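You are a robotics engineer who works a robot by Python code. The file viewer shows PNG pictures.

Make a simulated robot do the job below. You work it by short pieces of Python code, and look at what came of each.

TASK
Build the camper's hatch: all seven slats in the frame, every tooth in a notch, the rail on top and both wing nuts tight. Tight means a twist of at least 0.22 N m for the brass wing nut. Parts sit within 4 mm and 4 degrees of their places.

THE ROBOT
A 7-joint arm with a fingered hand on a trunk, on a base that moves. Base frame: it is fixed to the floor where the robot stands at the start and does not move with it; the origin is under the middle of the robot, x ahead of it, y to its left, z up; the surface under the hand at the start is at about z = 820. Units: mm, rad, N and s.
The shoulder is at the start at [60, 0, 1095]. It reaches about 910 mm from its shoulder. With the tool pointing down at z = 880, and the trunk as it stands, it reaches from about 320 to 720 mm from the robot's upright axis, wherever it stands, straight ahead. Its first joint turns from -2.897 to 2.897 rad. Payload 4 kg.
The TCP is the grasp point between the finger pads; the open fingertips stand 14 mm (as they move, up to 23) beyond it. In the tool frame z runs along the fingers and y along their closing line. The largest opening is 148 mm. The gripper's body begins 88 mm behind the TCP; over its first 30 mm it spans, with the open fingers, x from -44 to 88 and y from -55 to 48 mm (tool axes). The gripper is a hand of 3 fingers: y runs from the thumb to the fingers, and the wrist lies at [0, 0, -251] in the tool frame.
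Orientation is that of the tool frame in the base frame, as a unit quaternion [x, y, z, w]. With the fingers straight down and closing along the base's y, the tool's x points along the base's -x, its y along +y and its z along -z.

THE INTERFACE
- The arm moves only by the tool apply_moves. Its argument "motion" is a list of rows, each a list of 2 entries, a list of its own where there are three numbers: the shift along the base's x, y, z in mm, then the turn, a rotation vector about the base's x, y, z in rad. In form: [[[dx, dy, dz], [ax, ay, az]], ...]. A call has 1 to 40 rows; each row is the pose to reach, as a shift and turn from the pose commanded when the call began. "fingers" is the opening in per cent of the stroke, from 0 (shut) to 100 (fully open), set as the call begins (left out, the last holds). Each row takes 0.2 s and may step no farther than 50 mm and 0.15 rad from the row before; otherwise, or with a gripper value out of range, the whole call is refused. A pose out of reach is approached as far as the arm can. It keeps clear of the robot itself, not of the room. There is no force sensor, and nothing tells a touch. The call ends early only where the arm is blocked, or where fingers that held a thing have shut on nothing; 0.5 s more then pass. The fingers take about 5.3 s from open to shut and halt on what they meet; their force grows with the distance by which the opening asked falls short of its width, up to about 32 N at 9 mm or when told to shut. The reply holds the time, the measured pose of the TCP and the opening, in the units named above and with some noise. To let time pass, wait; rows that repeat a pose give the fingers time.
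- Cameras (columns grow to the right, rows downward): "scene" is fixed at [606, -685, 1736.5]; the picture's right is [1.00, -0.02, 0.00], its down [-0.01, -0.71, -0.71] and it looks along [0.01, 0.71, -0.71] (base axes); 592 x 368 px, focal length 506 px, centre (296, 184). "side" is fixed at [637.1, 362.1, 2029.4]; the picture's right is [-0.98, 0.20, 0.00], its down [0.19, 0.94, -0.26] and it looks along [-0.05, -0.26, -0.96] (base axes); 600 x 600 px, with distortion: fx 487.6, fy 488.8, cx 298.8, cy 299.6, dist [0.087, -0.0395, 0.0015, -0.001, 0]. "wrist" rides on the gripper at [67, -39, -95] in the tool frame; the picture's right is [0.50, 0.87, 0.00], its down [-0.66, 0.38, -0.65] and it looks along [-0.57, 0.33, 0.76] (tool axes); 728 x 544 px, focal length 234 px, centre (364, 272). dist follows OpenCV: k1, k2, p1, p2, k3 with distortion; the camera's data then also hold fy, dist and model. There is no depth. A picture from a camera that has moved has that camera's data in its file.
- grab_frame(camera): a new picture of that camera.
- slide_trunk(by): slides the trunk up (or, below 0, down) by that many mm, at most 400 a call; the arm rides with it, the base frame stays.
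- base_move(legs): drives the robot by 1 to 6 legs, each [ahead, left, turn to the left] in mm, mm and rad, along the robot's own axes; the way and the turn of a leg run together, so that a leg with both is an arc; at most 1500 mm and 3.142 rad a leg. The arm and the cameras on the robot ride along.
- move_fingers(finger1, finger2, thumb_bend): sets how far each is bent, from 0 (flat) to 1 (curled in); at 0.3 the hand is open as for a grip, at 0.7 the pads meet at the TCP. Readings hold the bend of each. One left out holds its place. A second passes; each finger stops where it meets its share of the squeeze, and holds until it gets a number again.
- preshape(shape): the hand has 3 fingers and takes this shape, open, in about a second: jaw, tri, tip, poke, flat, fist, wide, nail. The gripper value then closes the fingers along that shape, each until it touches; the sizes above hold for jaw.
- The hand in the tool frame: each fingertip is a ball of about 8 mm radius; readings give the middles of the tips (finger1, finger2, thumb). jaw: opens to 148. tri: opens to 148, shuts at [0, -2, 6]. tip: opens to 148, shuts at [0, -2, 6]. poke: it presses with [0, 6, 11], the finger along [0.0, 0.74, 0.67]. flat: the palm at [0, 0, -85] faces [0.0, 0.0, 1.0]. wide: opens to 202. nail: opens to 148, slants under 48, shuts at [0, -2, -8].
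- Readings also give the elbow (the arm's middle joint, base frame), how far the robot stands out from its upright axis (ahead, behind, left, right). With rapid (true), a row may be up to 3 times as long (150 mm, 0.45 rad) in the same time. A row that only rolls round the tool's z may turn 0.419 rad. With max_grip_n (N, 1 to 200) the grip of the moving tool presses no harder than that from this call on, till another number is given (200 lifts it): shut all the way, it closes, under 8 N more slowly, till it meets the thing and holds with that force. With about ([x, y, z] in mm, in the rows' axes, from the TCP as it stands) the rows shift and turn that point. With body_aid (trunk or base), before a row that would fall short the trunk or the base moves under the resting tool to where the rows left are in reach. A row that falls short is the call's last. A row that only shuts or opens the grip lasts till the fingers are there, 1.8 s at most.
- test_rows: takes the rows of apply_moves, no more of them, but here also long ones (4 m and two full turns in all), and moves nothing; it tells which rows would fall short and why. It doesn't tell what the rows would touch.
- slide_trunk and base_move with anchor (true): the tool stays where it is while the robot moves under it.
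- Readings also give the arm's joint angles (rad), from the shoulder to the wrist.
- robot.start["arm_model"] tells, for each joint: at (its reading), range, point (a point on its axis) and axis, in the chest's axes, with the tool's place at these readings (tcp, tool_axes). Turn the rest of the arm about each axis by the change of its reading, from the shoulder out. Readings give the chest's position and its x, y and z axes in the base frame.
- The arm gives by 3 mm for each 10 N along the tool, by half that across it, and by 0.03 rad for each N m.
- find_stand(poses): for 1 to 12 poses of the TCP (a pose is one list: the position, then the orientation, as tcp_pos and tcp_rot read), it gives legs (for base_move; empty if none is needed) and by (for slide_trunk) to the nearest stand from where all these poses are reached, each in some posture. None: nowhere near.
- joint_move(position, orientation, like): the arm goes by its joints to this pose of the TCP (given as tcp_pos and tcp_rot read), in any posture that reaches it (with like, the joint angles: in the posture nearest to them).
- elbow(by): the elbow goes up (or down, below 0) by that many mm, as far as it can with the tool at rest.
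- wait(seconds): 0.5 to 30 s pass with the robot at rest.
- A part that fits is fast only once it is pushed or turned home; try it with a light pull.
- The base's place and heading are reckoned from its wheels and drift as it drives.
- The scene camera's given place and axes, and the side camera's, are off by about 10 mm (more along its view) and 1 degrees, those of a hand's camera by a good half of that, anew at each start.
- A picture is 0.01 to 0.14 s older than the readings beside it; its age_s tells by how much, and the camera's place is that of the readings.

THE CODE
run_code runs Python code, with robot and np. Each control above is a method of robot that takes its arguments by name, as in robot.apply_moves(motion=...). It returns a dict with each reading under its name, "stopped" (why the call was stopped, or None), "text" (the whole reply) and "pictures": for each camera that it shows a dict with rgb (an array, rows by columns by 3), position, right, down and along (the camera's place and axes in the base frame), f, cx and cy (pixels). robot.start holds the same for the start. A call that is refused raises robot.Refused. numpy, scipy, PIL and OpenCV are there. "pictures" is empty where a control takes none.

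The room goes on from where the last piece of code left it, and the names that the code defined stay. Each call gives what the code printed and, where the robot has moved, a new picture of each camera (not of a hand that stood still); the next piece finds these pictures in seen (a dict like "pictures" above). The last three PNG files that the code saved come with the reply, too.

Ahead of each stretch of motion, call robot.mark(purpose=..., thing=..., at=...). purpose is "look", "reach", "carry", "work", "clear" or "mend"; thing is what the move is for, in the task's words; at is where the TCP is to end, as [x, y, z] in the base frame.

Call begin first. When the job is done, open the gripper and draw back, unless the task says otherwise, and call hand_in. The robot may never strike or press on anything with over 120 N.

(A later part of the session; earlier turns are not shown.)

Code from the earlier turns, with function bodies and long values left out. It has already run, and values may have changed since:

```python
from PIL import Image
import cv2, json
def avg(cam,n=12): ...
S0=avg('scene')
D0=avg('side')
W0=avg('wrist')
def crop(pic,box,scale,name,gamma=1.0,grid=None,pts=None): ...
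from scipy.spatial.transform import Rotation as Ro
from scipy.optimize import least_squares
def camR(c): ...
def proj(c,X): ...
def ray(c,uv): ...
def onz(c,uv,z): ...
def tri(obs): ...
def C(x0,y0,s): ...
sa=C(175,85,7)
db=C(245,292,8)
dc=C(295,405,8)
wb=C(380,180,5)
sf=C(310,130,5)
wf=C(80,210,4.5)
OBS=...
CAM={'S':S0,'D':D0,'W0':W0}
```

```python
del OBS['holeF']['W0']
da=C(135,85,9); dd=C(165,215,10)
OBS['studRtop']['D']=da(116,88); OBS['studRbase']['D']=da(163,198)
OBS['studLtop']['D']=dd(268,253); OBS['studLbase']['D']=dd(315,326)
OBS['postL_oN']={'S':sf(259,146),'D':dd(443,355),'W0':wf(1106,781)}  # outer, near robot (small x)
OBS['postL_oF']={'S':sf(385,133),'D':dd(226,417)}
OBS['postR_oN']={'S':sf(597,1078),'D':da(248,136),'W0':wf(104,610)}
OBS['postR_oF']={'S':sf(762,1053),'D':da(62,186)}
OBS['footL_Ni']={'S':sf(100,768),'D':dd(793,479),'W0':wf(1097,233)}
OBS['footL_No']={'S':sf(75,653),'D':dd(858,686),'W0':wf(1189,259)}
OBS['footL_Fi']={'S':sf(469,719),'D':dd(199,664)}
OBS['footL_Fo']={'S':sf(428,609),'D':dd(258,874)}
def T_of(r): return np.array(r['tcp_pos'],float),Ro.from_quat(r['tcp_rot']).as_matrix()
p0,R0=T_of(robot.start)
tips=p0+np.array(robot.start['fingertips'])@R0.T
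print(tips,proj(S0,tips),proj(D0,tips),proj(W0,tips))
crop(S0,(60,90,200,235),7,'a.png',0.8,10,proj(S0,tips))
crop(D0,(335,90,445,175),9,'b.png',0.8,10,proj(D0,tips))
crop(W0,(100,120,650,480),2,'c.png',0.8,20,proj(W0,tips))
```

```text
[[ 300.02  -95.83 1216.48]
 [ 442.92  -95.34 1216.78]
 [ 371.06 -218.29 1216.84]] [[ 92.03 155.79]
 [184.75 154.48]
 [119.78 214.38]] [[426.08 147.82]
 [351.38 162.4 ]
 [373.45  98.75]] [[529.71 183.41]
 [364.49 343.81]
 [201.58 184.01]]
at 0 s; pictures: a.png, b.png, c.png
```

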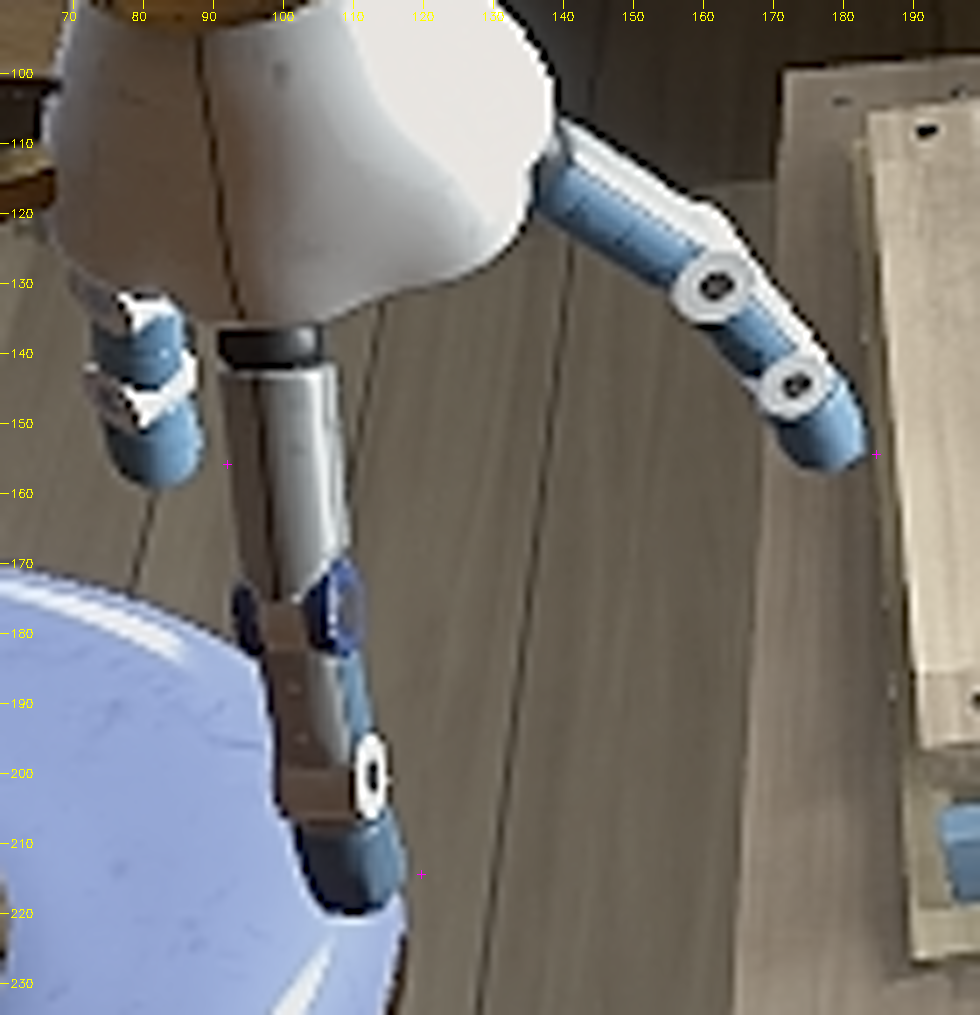

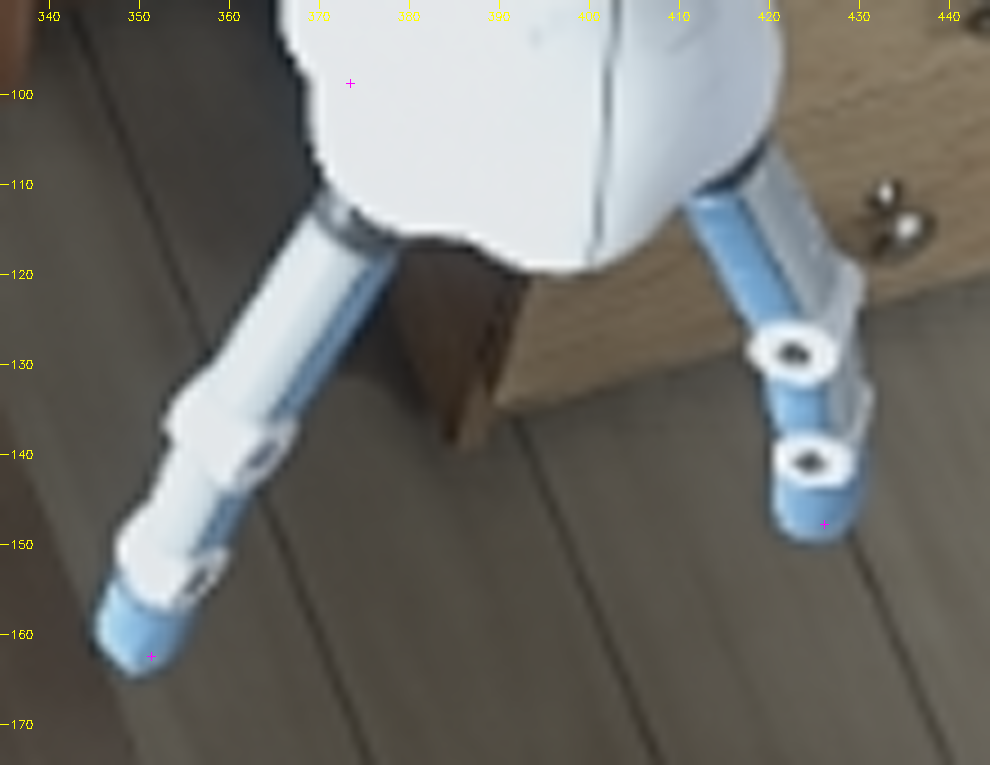

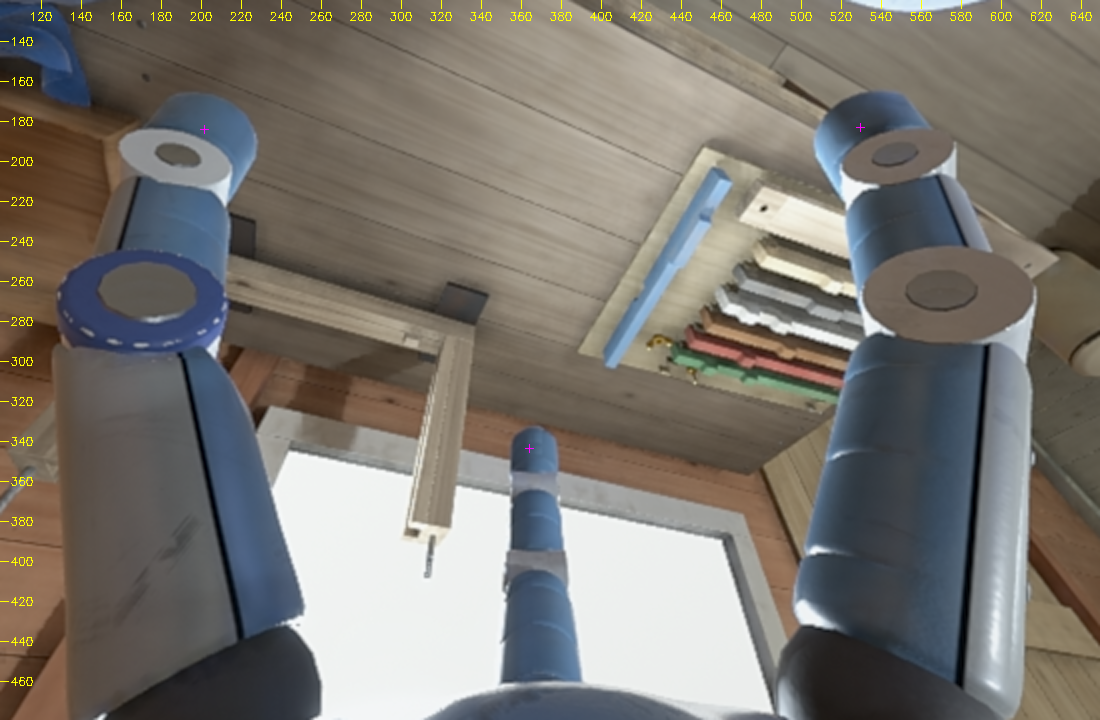

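```python
hs=C(60,90,7); hd=C(335,90,9)
FIX=[('S',tips[0],hs(160,455),1.2),('S',tips[1],hs(832,440),1.2),('S',tips[2],hs(354,878),1.2),
     ('D',tips[0],hd(815,507),1.2),('D',tips[1],hd(137,640),1.2),
     ('W0',tips[0],np.array([532,183.]),3),('W0',tips[1],np.array([366.5,343.5]),2),('W0',tips[2],np.array([204,184.]),3)]
def adj(c,x):
    q=dict(c); R=camR(c); u,_,vt=np.linalg.svd(R); R=u@vt
    q['position']=np.asarray(c['position'])+x[:3]@R
    R2=Ro.from_rotvec(x[3:6]).as_matrix()@R
    q['right'],q['down'],q['along']=R2
    return q
def cams_of(x):
    return {k:adj(c,x[0:6] if k[0]=='S' else x[6:12] if k[0]=='D' else x[12:18]) for k,c in CAM.items()}
SAMEZ=[['trayNL','trayNR','trayFR'],['holeN','holeF'],['blueLN','blueLF','blueRN','blueRF'],['studLtop','studRtop'],
       ['studLbase','studRbase','postL_oN','postL_oF','postR_oN','postR_oF'],['footL_Ni','footL_No','footL_Fi','footL_Fo'],['nutA','nutB']]
SAMEXY=[('studLtop','studLbase'),('studRtop','studRbase')]
def BA(x0=None,verbose=True):
    names=list(OBS); cs=cams_of(np.zeros(18) if x0 is None else x0)
    X0=np.array([tri([(cs[c],uv) for c,uv in OBS[k].items()])[0] for k in names])
    def res(x):
        cs=cams_of(x); X=dict(zip(names,x[18:].reshape(-1,3))); r=[]
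        for k in names:
            for c,uv in OBS[k].items(): r+=list((proj(cs[c],X[k])[0]-uv)/0.5)
        for c,P_,uv,s in FIX: r+=list((proj(cs[c],P_)[0]-uv)/s)
        for g in SAMEZ:
            z=np.array([X[k][2] for k in g]); r+=list((z-z.mean())/0.3)
        for a,b in SAMEXY: r+=list((X[a]-X[b])[:2]/0.3)
        r+=list(x[:18]/np.array([7,7,12,.012,.012,.012]*2+[4,4,6,.007,.007,.007]))
        return np.array(r)
    s=least_squares(res,np.r_[np.zeros(18) if x0 is None else x0,X0.ravel()],loss='soft_l1',x_scale='jac')
    X=dict(zip(names,s.x[18:].reshape(-1,3))); cs=cams_of(s.x)
    sd=np.sqrt(np.diag(np.linalg.inv(s.jac.T@s.jac)))
    if verbose:
        for i in range(3): print(s.x[6*i:6*i+3],np.degrees(s.x[6*i+3:6*i+6]),'sd',sd[6*i:6*i+3],np.degrees(sd[6*i+3:6*i+6]))
        for i,k in enumerate(names): print(k,X[k],sd[18+3*i:21+3*i],{c:np.round(proj(cs[c],X[k])[0]-uv,1).tolist() for c,uv in OBS[k].items()})
    return s.x[:18],X,cs
xc,PT,CS=BA()
print(np.linalg.norm(PT['holeN']-PT['holeF']),np.linalg.norm(PT['studLtop']-PT['studRtop']),np.linalg.norm(PT['blueLN']-PT['blueRN']))
```

```text
[ 1.85  2.93 27.24] [ 0.07 -0.13 -0.62] sd [3.42 2.27 6.07] [0.14 0.23 0.24]
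[ 5.67 -0.78  9.71] [0.16 0.07 0.25] sd [4.59 4.03 7.41] [0.22 0.24 0.26]
[-1.29 -0.33 -1.46] [ 0.28 -0.13 -0.2 ] sd [1.08 1.06 1.19] [0.21 0.22 0.22]
holeN [397.11 176.34 861.02] [2.14 3.24 4.17] {'S': [-0.0, 0.2], 'D': [0.1, 0.0], 'W0': [0.0, 0.2]}
holeF [338.19 500.16 861.02] [3.32 5.84 4.19] {'S': [0.1, 0.0], 'D': [0.1, -0.0]}
trayNL [381.43  81.33 839.21] [1.96 2.56 4.29] {'S': [0.4, -0.2], 'D': [-0.1, -0.2], 'W0': [0.2, -0.2]}
trayNR [709.03 141.96 839.18] [3.78 3.27 4.29] {'S': [0.1, -0.3], 'D': [0.2, -0.1], 'W0': [-0.2, 0.1]}
trayFR [628.58 584.84 839.26] [4.39 6.68 4.31] {'S': [-0.0, 0.1], 'D': [-0.0, 0.2], 'W0': [-0.1, -0.5]}
nutA [623.98 223.8  848.03] [3.31 3.68 4.22] {'S': [0.1, 0.1], 'D': [0.1, -0.1], 'W0': [0.1, 0.2]}
nutB [649.41 311.19 848.06] [3.69 4.39 4.23] {'S': [-0.1, 0.1], 'D': [-0.0, 0.1]}
blueLN [393.16 104.08 871.25] [1.94 2.65 3.8 ] {'S': [-0.2, -0.4], 'D': [-0.2, 0.1], 'W0': [-0.2, -0.2]}
blueLF [390.2  116.5  871.29] [1.94 2.74 3.8 ] {'S': [-0.0, 0.2], 'D': [-0.2, 0.2], 'W0': [0.1, -0.1]}
blueRN [686.47 171.2  871.22] [3.63 3.48 3.8 ] {'S': [0.3, -0.4], 'D': [0.1, -0.5], 'W0': [0.2, -0.1]}
blueRF [683.06 185.39 871.26] [3.61 3.45 3.8 ] {'S': [-0.2, -0.2], 'D': [-0.3, 0.0], 'W0': [-0.0, -0.4]}
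studLtop [ 759.02  -23.26 1158.68] [3.42 2.2  1.95] {'S': [0.2, 0.7], 'W0': [-0.4, 1.0], 'D': [0.6, 0.1]}
studLbase [ 759.03  -23.34 1120.92] [3.42 2.19 1.96] {'S': [0.0, -0.3], 'W0': [0.2, -0.1], 'D': [0.0, 0.1]}
studRtop [ 800.07 -350.38 1158.72] [3.82 2.68 1.93] {'S': [-0.2, 1.1], 'W0': [-0.2, 0.2], 'D': [-0.1, 0.3]}
studRbase [ 800.05 -350.51 1121.  ] [3.83 2.69 1.98] {'S': [0.5, -1.1], 'W0': [0.1, -1.1], 'D': [0.2, 0.2]}
postL_oN [ 735.26  -13.3  1120.87] [3.29 2.24 1.96] {'S': [0.1, 0.1], 'D': [0.1, -0.3], 'W0': [0.3, 0.6]}
postL_oF [ 779.45   -8.09 1120.97] [3.7  2.46 1.97] {'S': [-0.4, 0.2], 'D': [-0.4, 0.1]}
postR_oN [ 779.45 -364.44 1120.96] [3.7  2.68 1.97] {'S': [-0.0, -0.1], 'D': [-0.3, -0.2], 'W0': [0.1, -0.3]}
postR_oF [ 822.78 -358.82 1120.91] [4.05 2.85 1.98] {'S': [0.0, -0.1], 'D': [0.0, -0.1]}
footL_Ni [686.08 -78.96 838.61] [3.32 2.06 4.09] {'S': [-0.1, -0.0], 'D': [0.0, 0.0], 'W0': [-0.1, 0.0]}
footL_No [679.33 -21.58 838.61] [3.33 2.29 4.09] {'S': [-0.2, 0.3], 'D': [-0.0, -0.1], 'W0': [0.2, 0.9]}
footL_Fi [841.24 -59.54 838.63] [4.57 2.71 4.1 ] {'S': [-0.1, 0.1], 'D': [-0.1, 0.1]}
footL_Fo [833.92  -2.15 838.63] [4.54 2.87 4.1 ] {'S': [0.1, 0.1], 'D': [0.1, 0.1]}
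329.1356863815287 329.68962004963 300.8872201389575
at 0 s; pictures: none, as the robot has not moved
```

```python
def rect(c,o,eu,ev,ur,vr,s,name=None,gamma=0.7,grid=10,pts=None,lab=2):
    us=np.arange(ur[0],ur[1],1/s); vs=np.arange(vr[1],vr[0],-1/s)
    U,V=np.meshgrid(us,vs); X=np.asarray(o,float)+U[...,None]*np.asarray(eu,float)+V[...,None]*np.asarray(ev,float)
    uv=proj(c,X.reshape(-1,3)).reshape(U.shape+(2,)).astype(np.float32)
    behind=((X-c['position'])@np.asarray(c['along']))<1
    uv[behind]=-100
    a=c['f32'] if 'f32' in c else c['rgb'].astype(np.float32)
    raw=cv2.remap(a,uv[...,0],uv[...,1],cv2.INTER_CUBIC)
    a=(np.clip(raw/255,0,1)**gamma*255).astype(np.uint8).copy()
    if grid:
        for u in range(int(np.ceil(ur[0]/grid))*grid,int(ur[1]),grid):
            X_=int((u-ur[0])*s); cv2.line(a,(X_,0),(X_,7),(255,255,0),1); cv2.line(a,(X_,a.shape[0]-7),(X_,a.shape[0]),(255,255,0),1)
            if u%(lab*grid)==0: cv2.putText(a,str(u),(X_-12,19),0,0.38,(255,255,0),1)
        for v in range(int(np.ceil(vr[0]/grid))*grid,int(vr[1]),grid):
            Y=int((vr[1]-v)*s); cv2.line(a,(0,Y),(7,Y),(255,255,0),1); cv2.line(a,(a.shape[1]-7,Y),(a.shape[1],Y),(255,255,0),1)
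            if v%(lab*grid)==0: cv2.putText(a,str(v),(9,Y+4),0,0.38,(255,255,0),1)
    if pts is not None:
        for p in pts: cv2.drawMarker(a,(int((p[0]-ur[0])*s),int((vr[1]-p[1])*s)),(255,0,255),cv2.MARKER_CROSS,9,1)
    if name: Image.fromarray(a).save(name)
    return a
unit=lambda v: np.asarray(v,float)/np.linalg.norm(v)
Z=np.array([0,0,1.])
tu=unit((PT['trayFR']-PT['trayNR'])*[1,1,0]); tv=np.cross(Z,tu)
print(tu,tv,np.degrees(np.arctan2(-tu[0],tu[1])))
to=(PT['holeN']+PT['holeF'])/2; to[2]=872
print(to)
rect(CS['D'],to,tu,tv,(-280,200),(-320,40),2.8,'a.png')
fu=unit((PT['studLbase']-PT['studRbase'])*[1,1,0]); fv=np.cross(Z,fu); fo=(PT['studLbase']+PT['studRbase'])/2
print(fu,fo,np.degrees(np.arctan2(-fu[0],fu[1])))
rect(CS['W0'],fo*[1,1,0]+fv*7,fu,Z,(-200,200),(820,1180),3,'b.png')
rect(CS['S'],fo*[1,1,0]+Z*870,fu,fv,(-200,200),(-80,80),3,'c.png')
```

```text
[-0.18  0.98  0.  ] [-0.98 -0.18  0.  ] 10.296468628669455
[367.65 338.25 872.  ]
[-0.12  0.99 -0.  ] [ 779.54 -186.93 1120.96] 7.145475622731274
at 0 s; pictures: a.png, b.png, c.png
```

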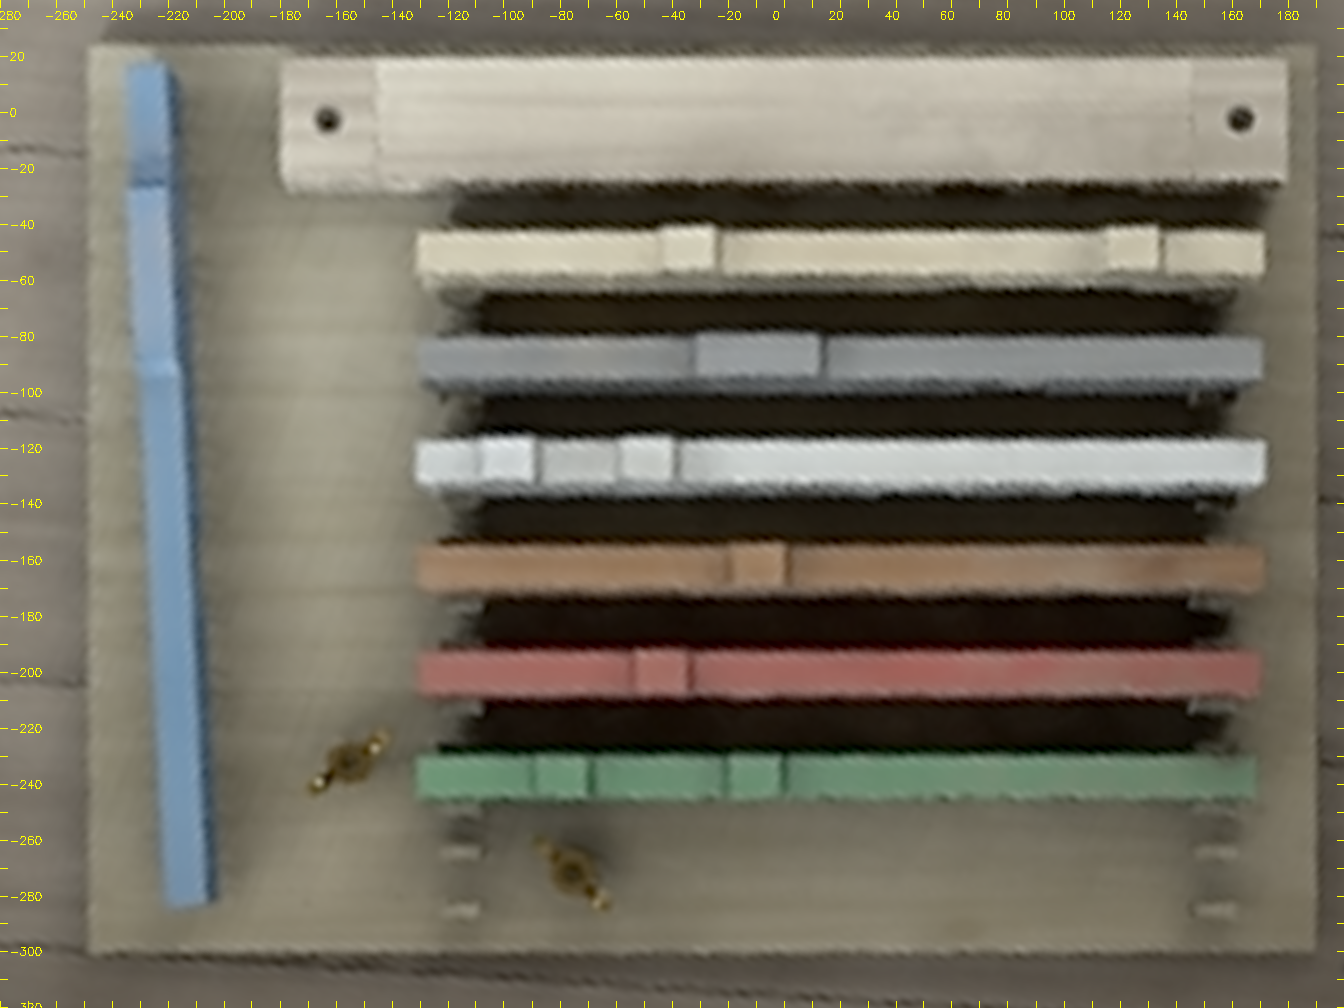

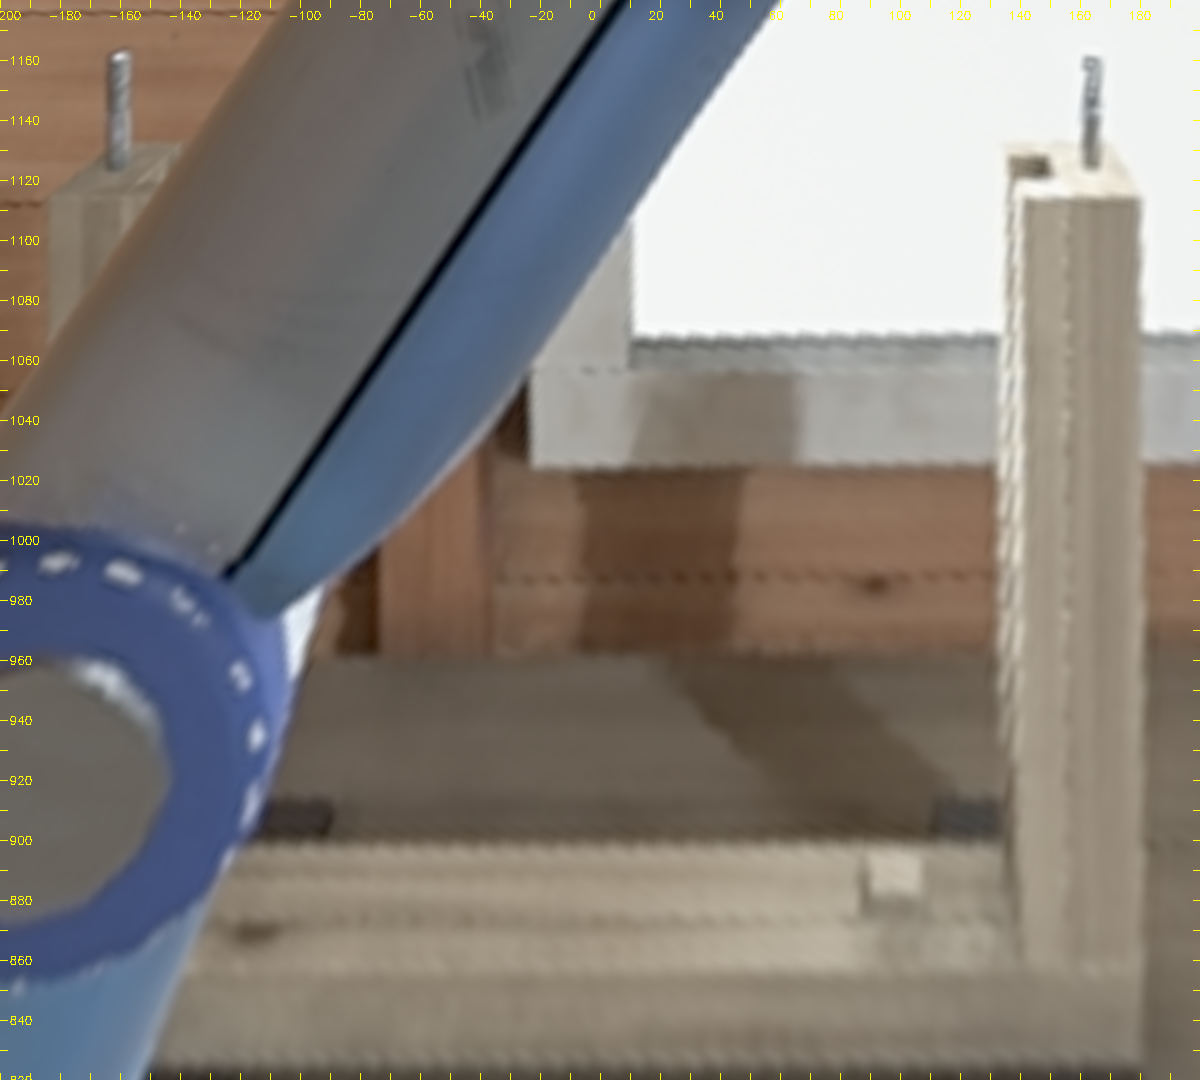

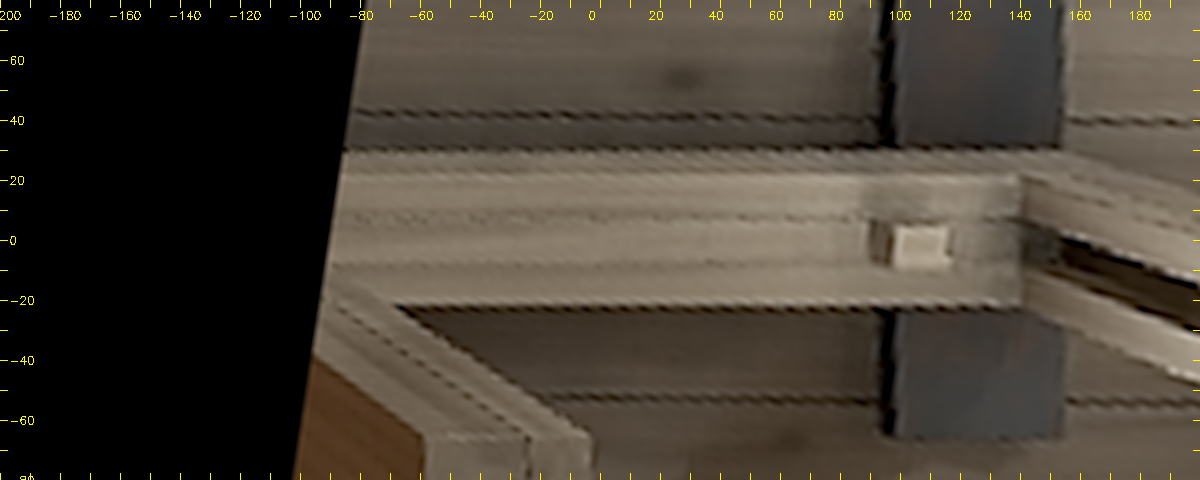

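```python
SV={'cream':-49.5,'gray':-87.5,'white':-125,'brown':-162.5,'red':-200,'green':-237.5}
so=to*[1,1,0]+tu*20
ims=[rect(CS['W0'],so+tv*(v+7.5),tu,Z,(-160,160),(830,890),3.2,None,0.6) for k,v in SV.items()]
Image.fromarray(np.vstack(ims)).save('a.png')
D1=avg('side',40); CAM['D']=D1; S1=avg('scene',30); CAM['S']=S1; CS=cams_of(xc)
rect(CS['D'],so+Z*839,tu,tv,(-170,170),(-270,-15),4,'b.png',0.4)
bu=unit((PT['blueLN']-PT['blueRN']+PT['blueLF']-PT['blueRF'])*[1,1,0]); bo=(PT['blueLN']+PT['blueRN'])/2*[1,1,0]
ims=[rect(CS[c],bo,bu,Z,(-160,160),(820,890),3.5,None,0.6) for c in ('S','W0')]
Image.fromarray(np.vstack(ims)).save('c.png')
```

```text
at 0 s; pictures: a.png, b.png, c.png
```

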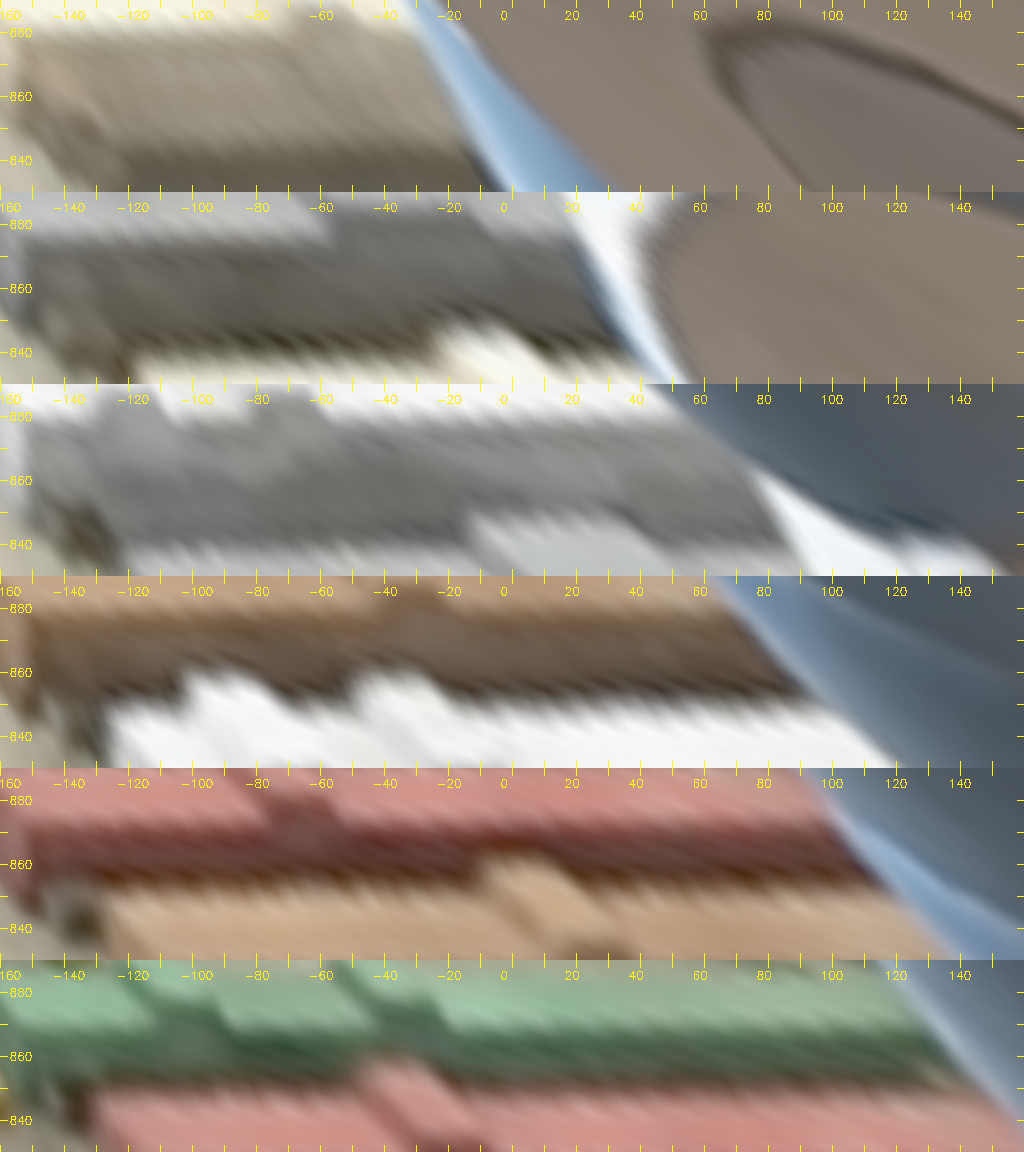

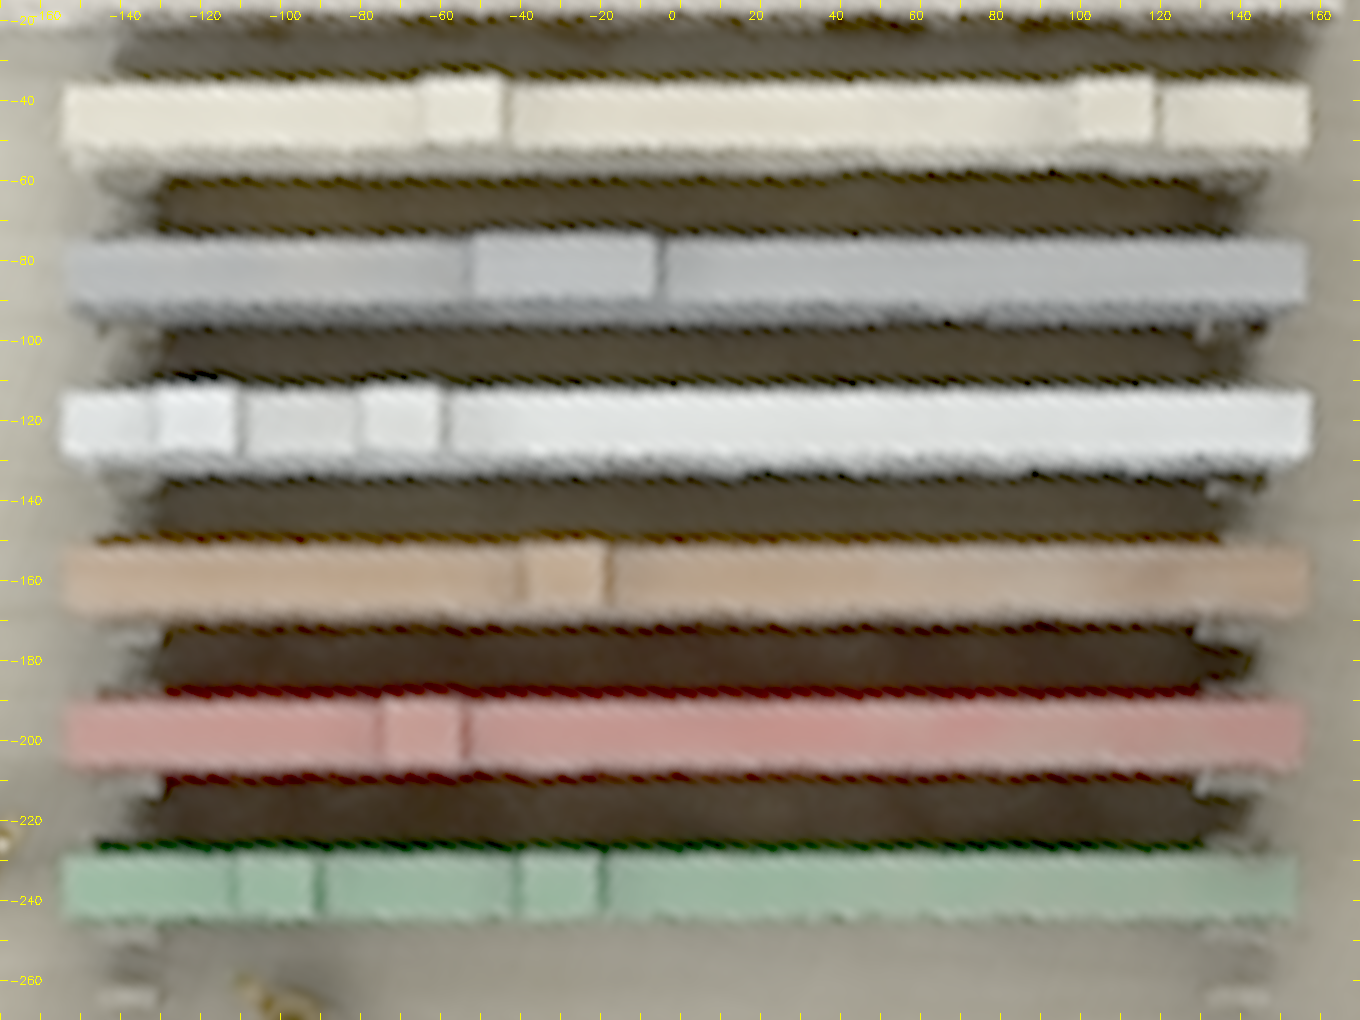

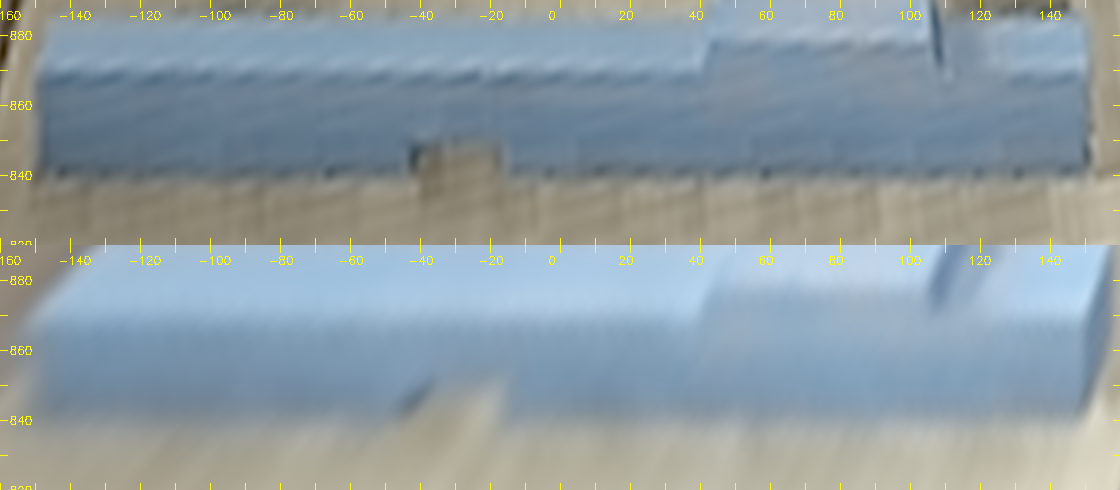

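```python
def rect2(c,o,eu,ev,ur,vr,su,sv):
    us=np.arange(ur[0],ur[1],1/su); vs=np.arange(vr[1],vr[0],-1/sv)
    U,V=np.meshgrid(us,vs); X=np.asarray(o,float)+U[...,None]*np.asarray(eu,float)+V[...,None]*np.asarray(ev,float)
    uv=proj(c,X.reshape(-1,3)).reshape(U.shape+(2,)).astype(np.float32)
    a=c['f32'] if 'f32' in c else c['rgb'].astype(np.float32)
    return cv2.remap(a,uv[...,0],uv[...,1],cv2.INTER_CUBIC),us,vs
rect(CS['S'],so+Z*839,tu,tv,(-170,200),(-270,-15),3.6,'a.png',0.45)
def plot(curves,name,xr,h=160,w=1200):
    ims=[]
    for lab,x,y in curves:
        a=np.full((h,w,3),255,np.uint8); lo,hi=np.min(y),np.max(y)
        for u in range(int(xr[0]),int(xr[1]),20):
            X=int((u-xr[0])/(xr[1]-xr[0])*w); cv2.line(a,(X,0),(X,h),(220,220,220),1); cv2.putText(a,str(u),(X-10,h-4),0,0.35,(0,0,0),1)
        pts=np.c_[(x-xr[0])/(xr[1]-xr[0])*w,(h-20)-(y-lo)/(hi-lo+1e-9)*(h-35)].astype(np.int32)
        cv2.polylines(a,[pts],False,(200,0,0),1); cv2.putText(a,f'{lab} {lo:.2f}..{hi:.2f}',(4,12),0,0.45,(0,0,200),1); ims.append(a)
    Image.fromarray(np.vstack(ims)).save(name)
from scipy.ndimage import gaussian_filter1d as gf
cur=[]
for cam,k,vr in [('D','cream',(-66,-55)),('D','gray',(-102,-92)),('D','white',(-141,-131)),('D','brown',(-178,-167)),('D','red',(-216,-205)),('S','brown',(-160,-148)),('S','red',(-198,-186)),('S','green',(-235,-223))]:
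    a,us,vs=rect2(CS[cam],so+Z*839,tu,tv,(-125,135),vr,1,4)
    y=gf(a.sum(2).mean(0),2.5); cur.append((cam+k,us,y))
plot(cur,'b.png',(-140,140),130)
```

```text
at 0 s; pictures: a.png, b.png
```

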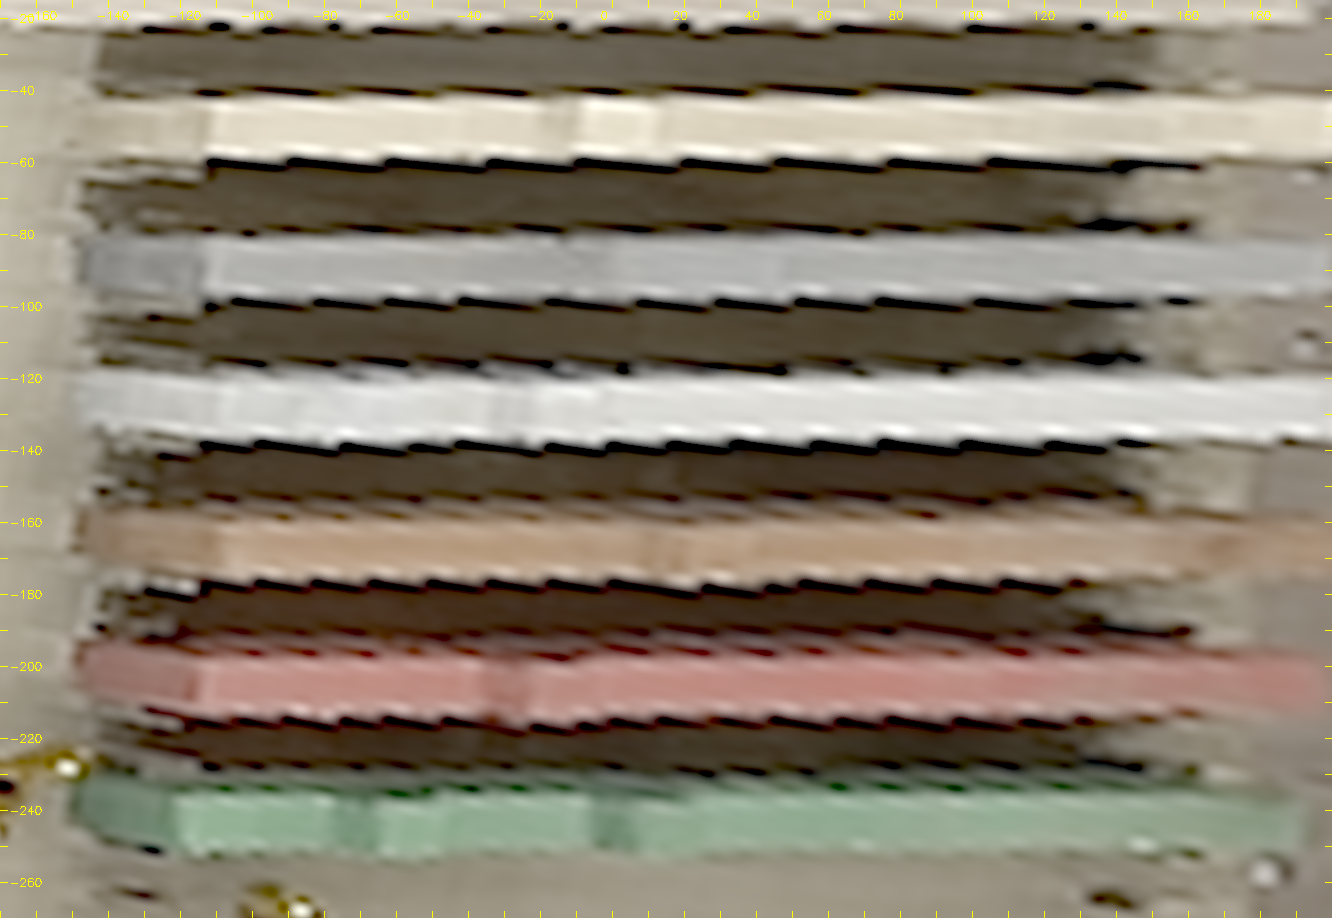

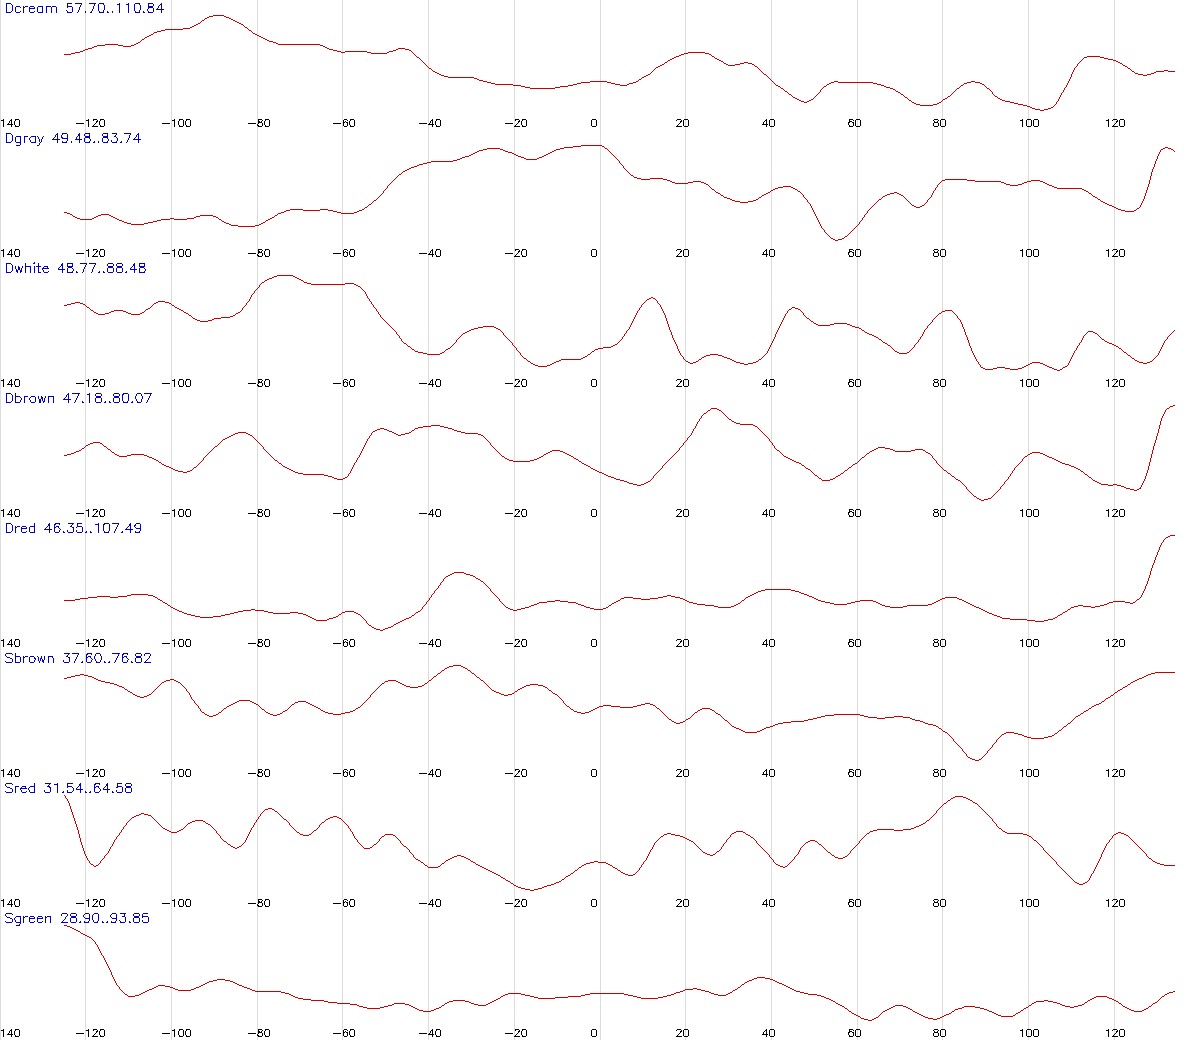

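```python
crop(W0,(150,0,728,220),2.3,'a.png',0.55,20)
crop(S1,(0,40,260,368),4,'b.png',0.5,20)
crop(D1,(300,0,600,420),3,'c.png',0.55,20)
def Rdown(yaw): return Ro.from_euler('z',yaw)*Ro.from_quat([0,1,0,0])
ya_t=np.arctan2(-tu[0],tu[1]); ya_f=np.arctan2(-fu[0],fu[1])
def pose(p,yaw): return list(map(float,p))+list(map(float,Rdown(yaw).as_quat()))
print(robot.find_stand(poses=[pose([780,-187,1185],ya_f),pose([780,-187,890],ya_f)])['text'])
print(robot.find_stand(poses=[pose([780,-187,1185],ya_f),pose([780,-187,890],ya_f),pose([598,400,860],ya_t),pose([368,338,850],ya_t)])['text'])
print(robot.find_stand(poses=[pose([800,-350,1185],ya_f),pose([759,-23,1185],ya_f),pose([598,400,860],ya_t),pose([368,338,850],ya_t)])['text'])
```

```text
legs: None
by: None
legs: None
by: None
legs: None
by: None
at 0 s; pictures: scene, wrist, side, a.png, b.png, c.png
```

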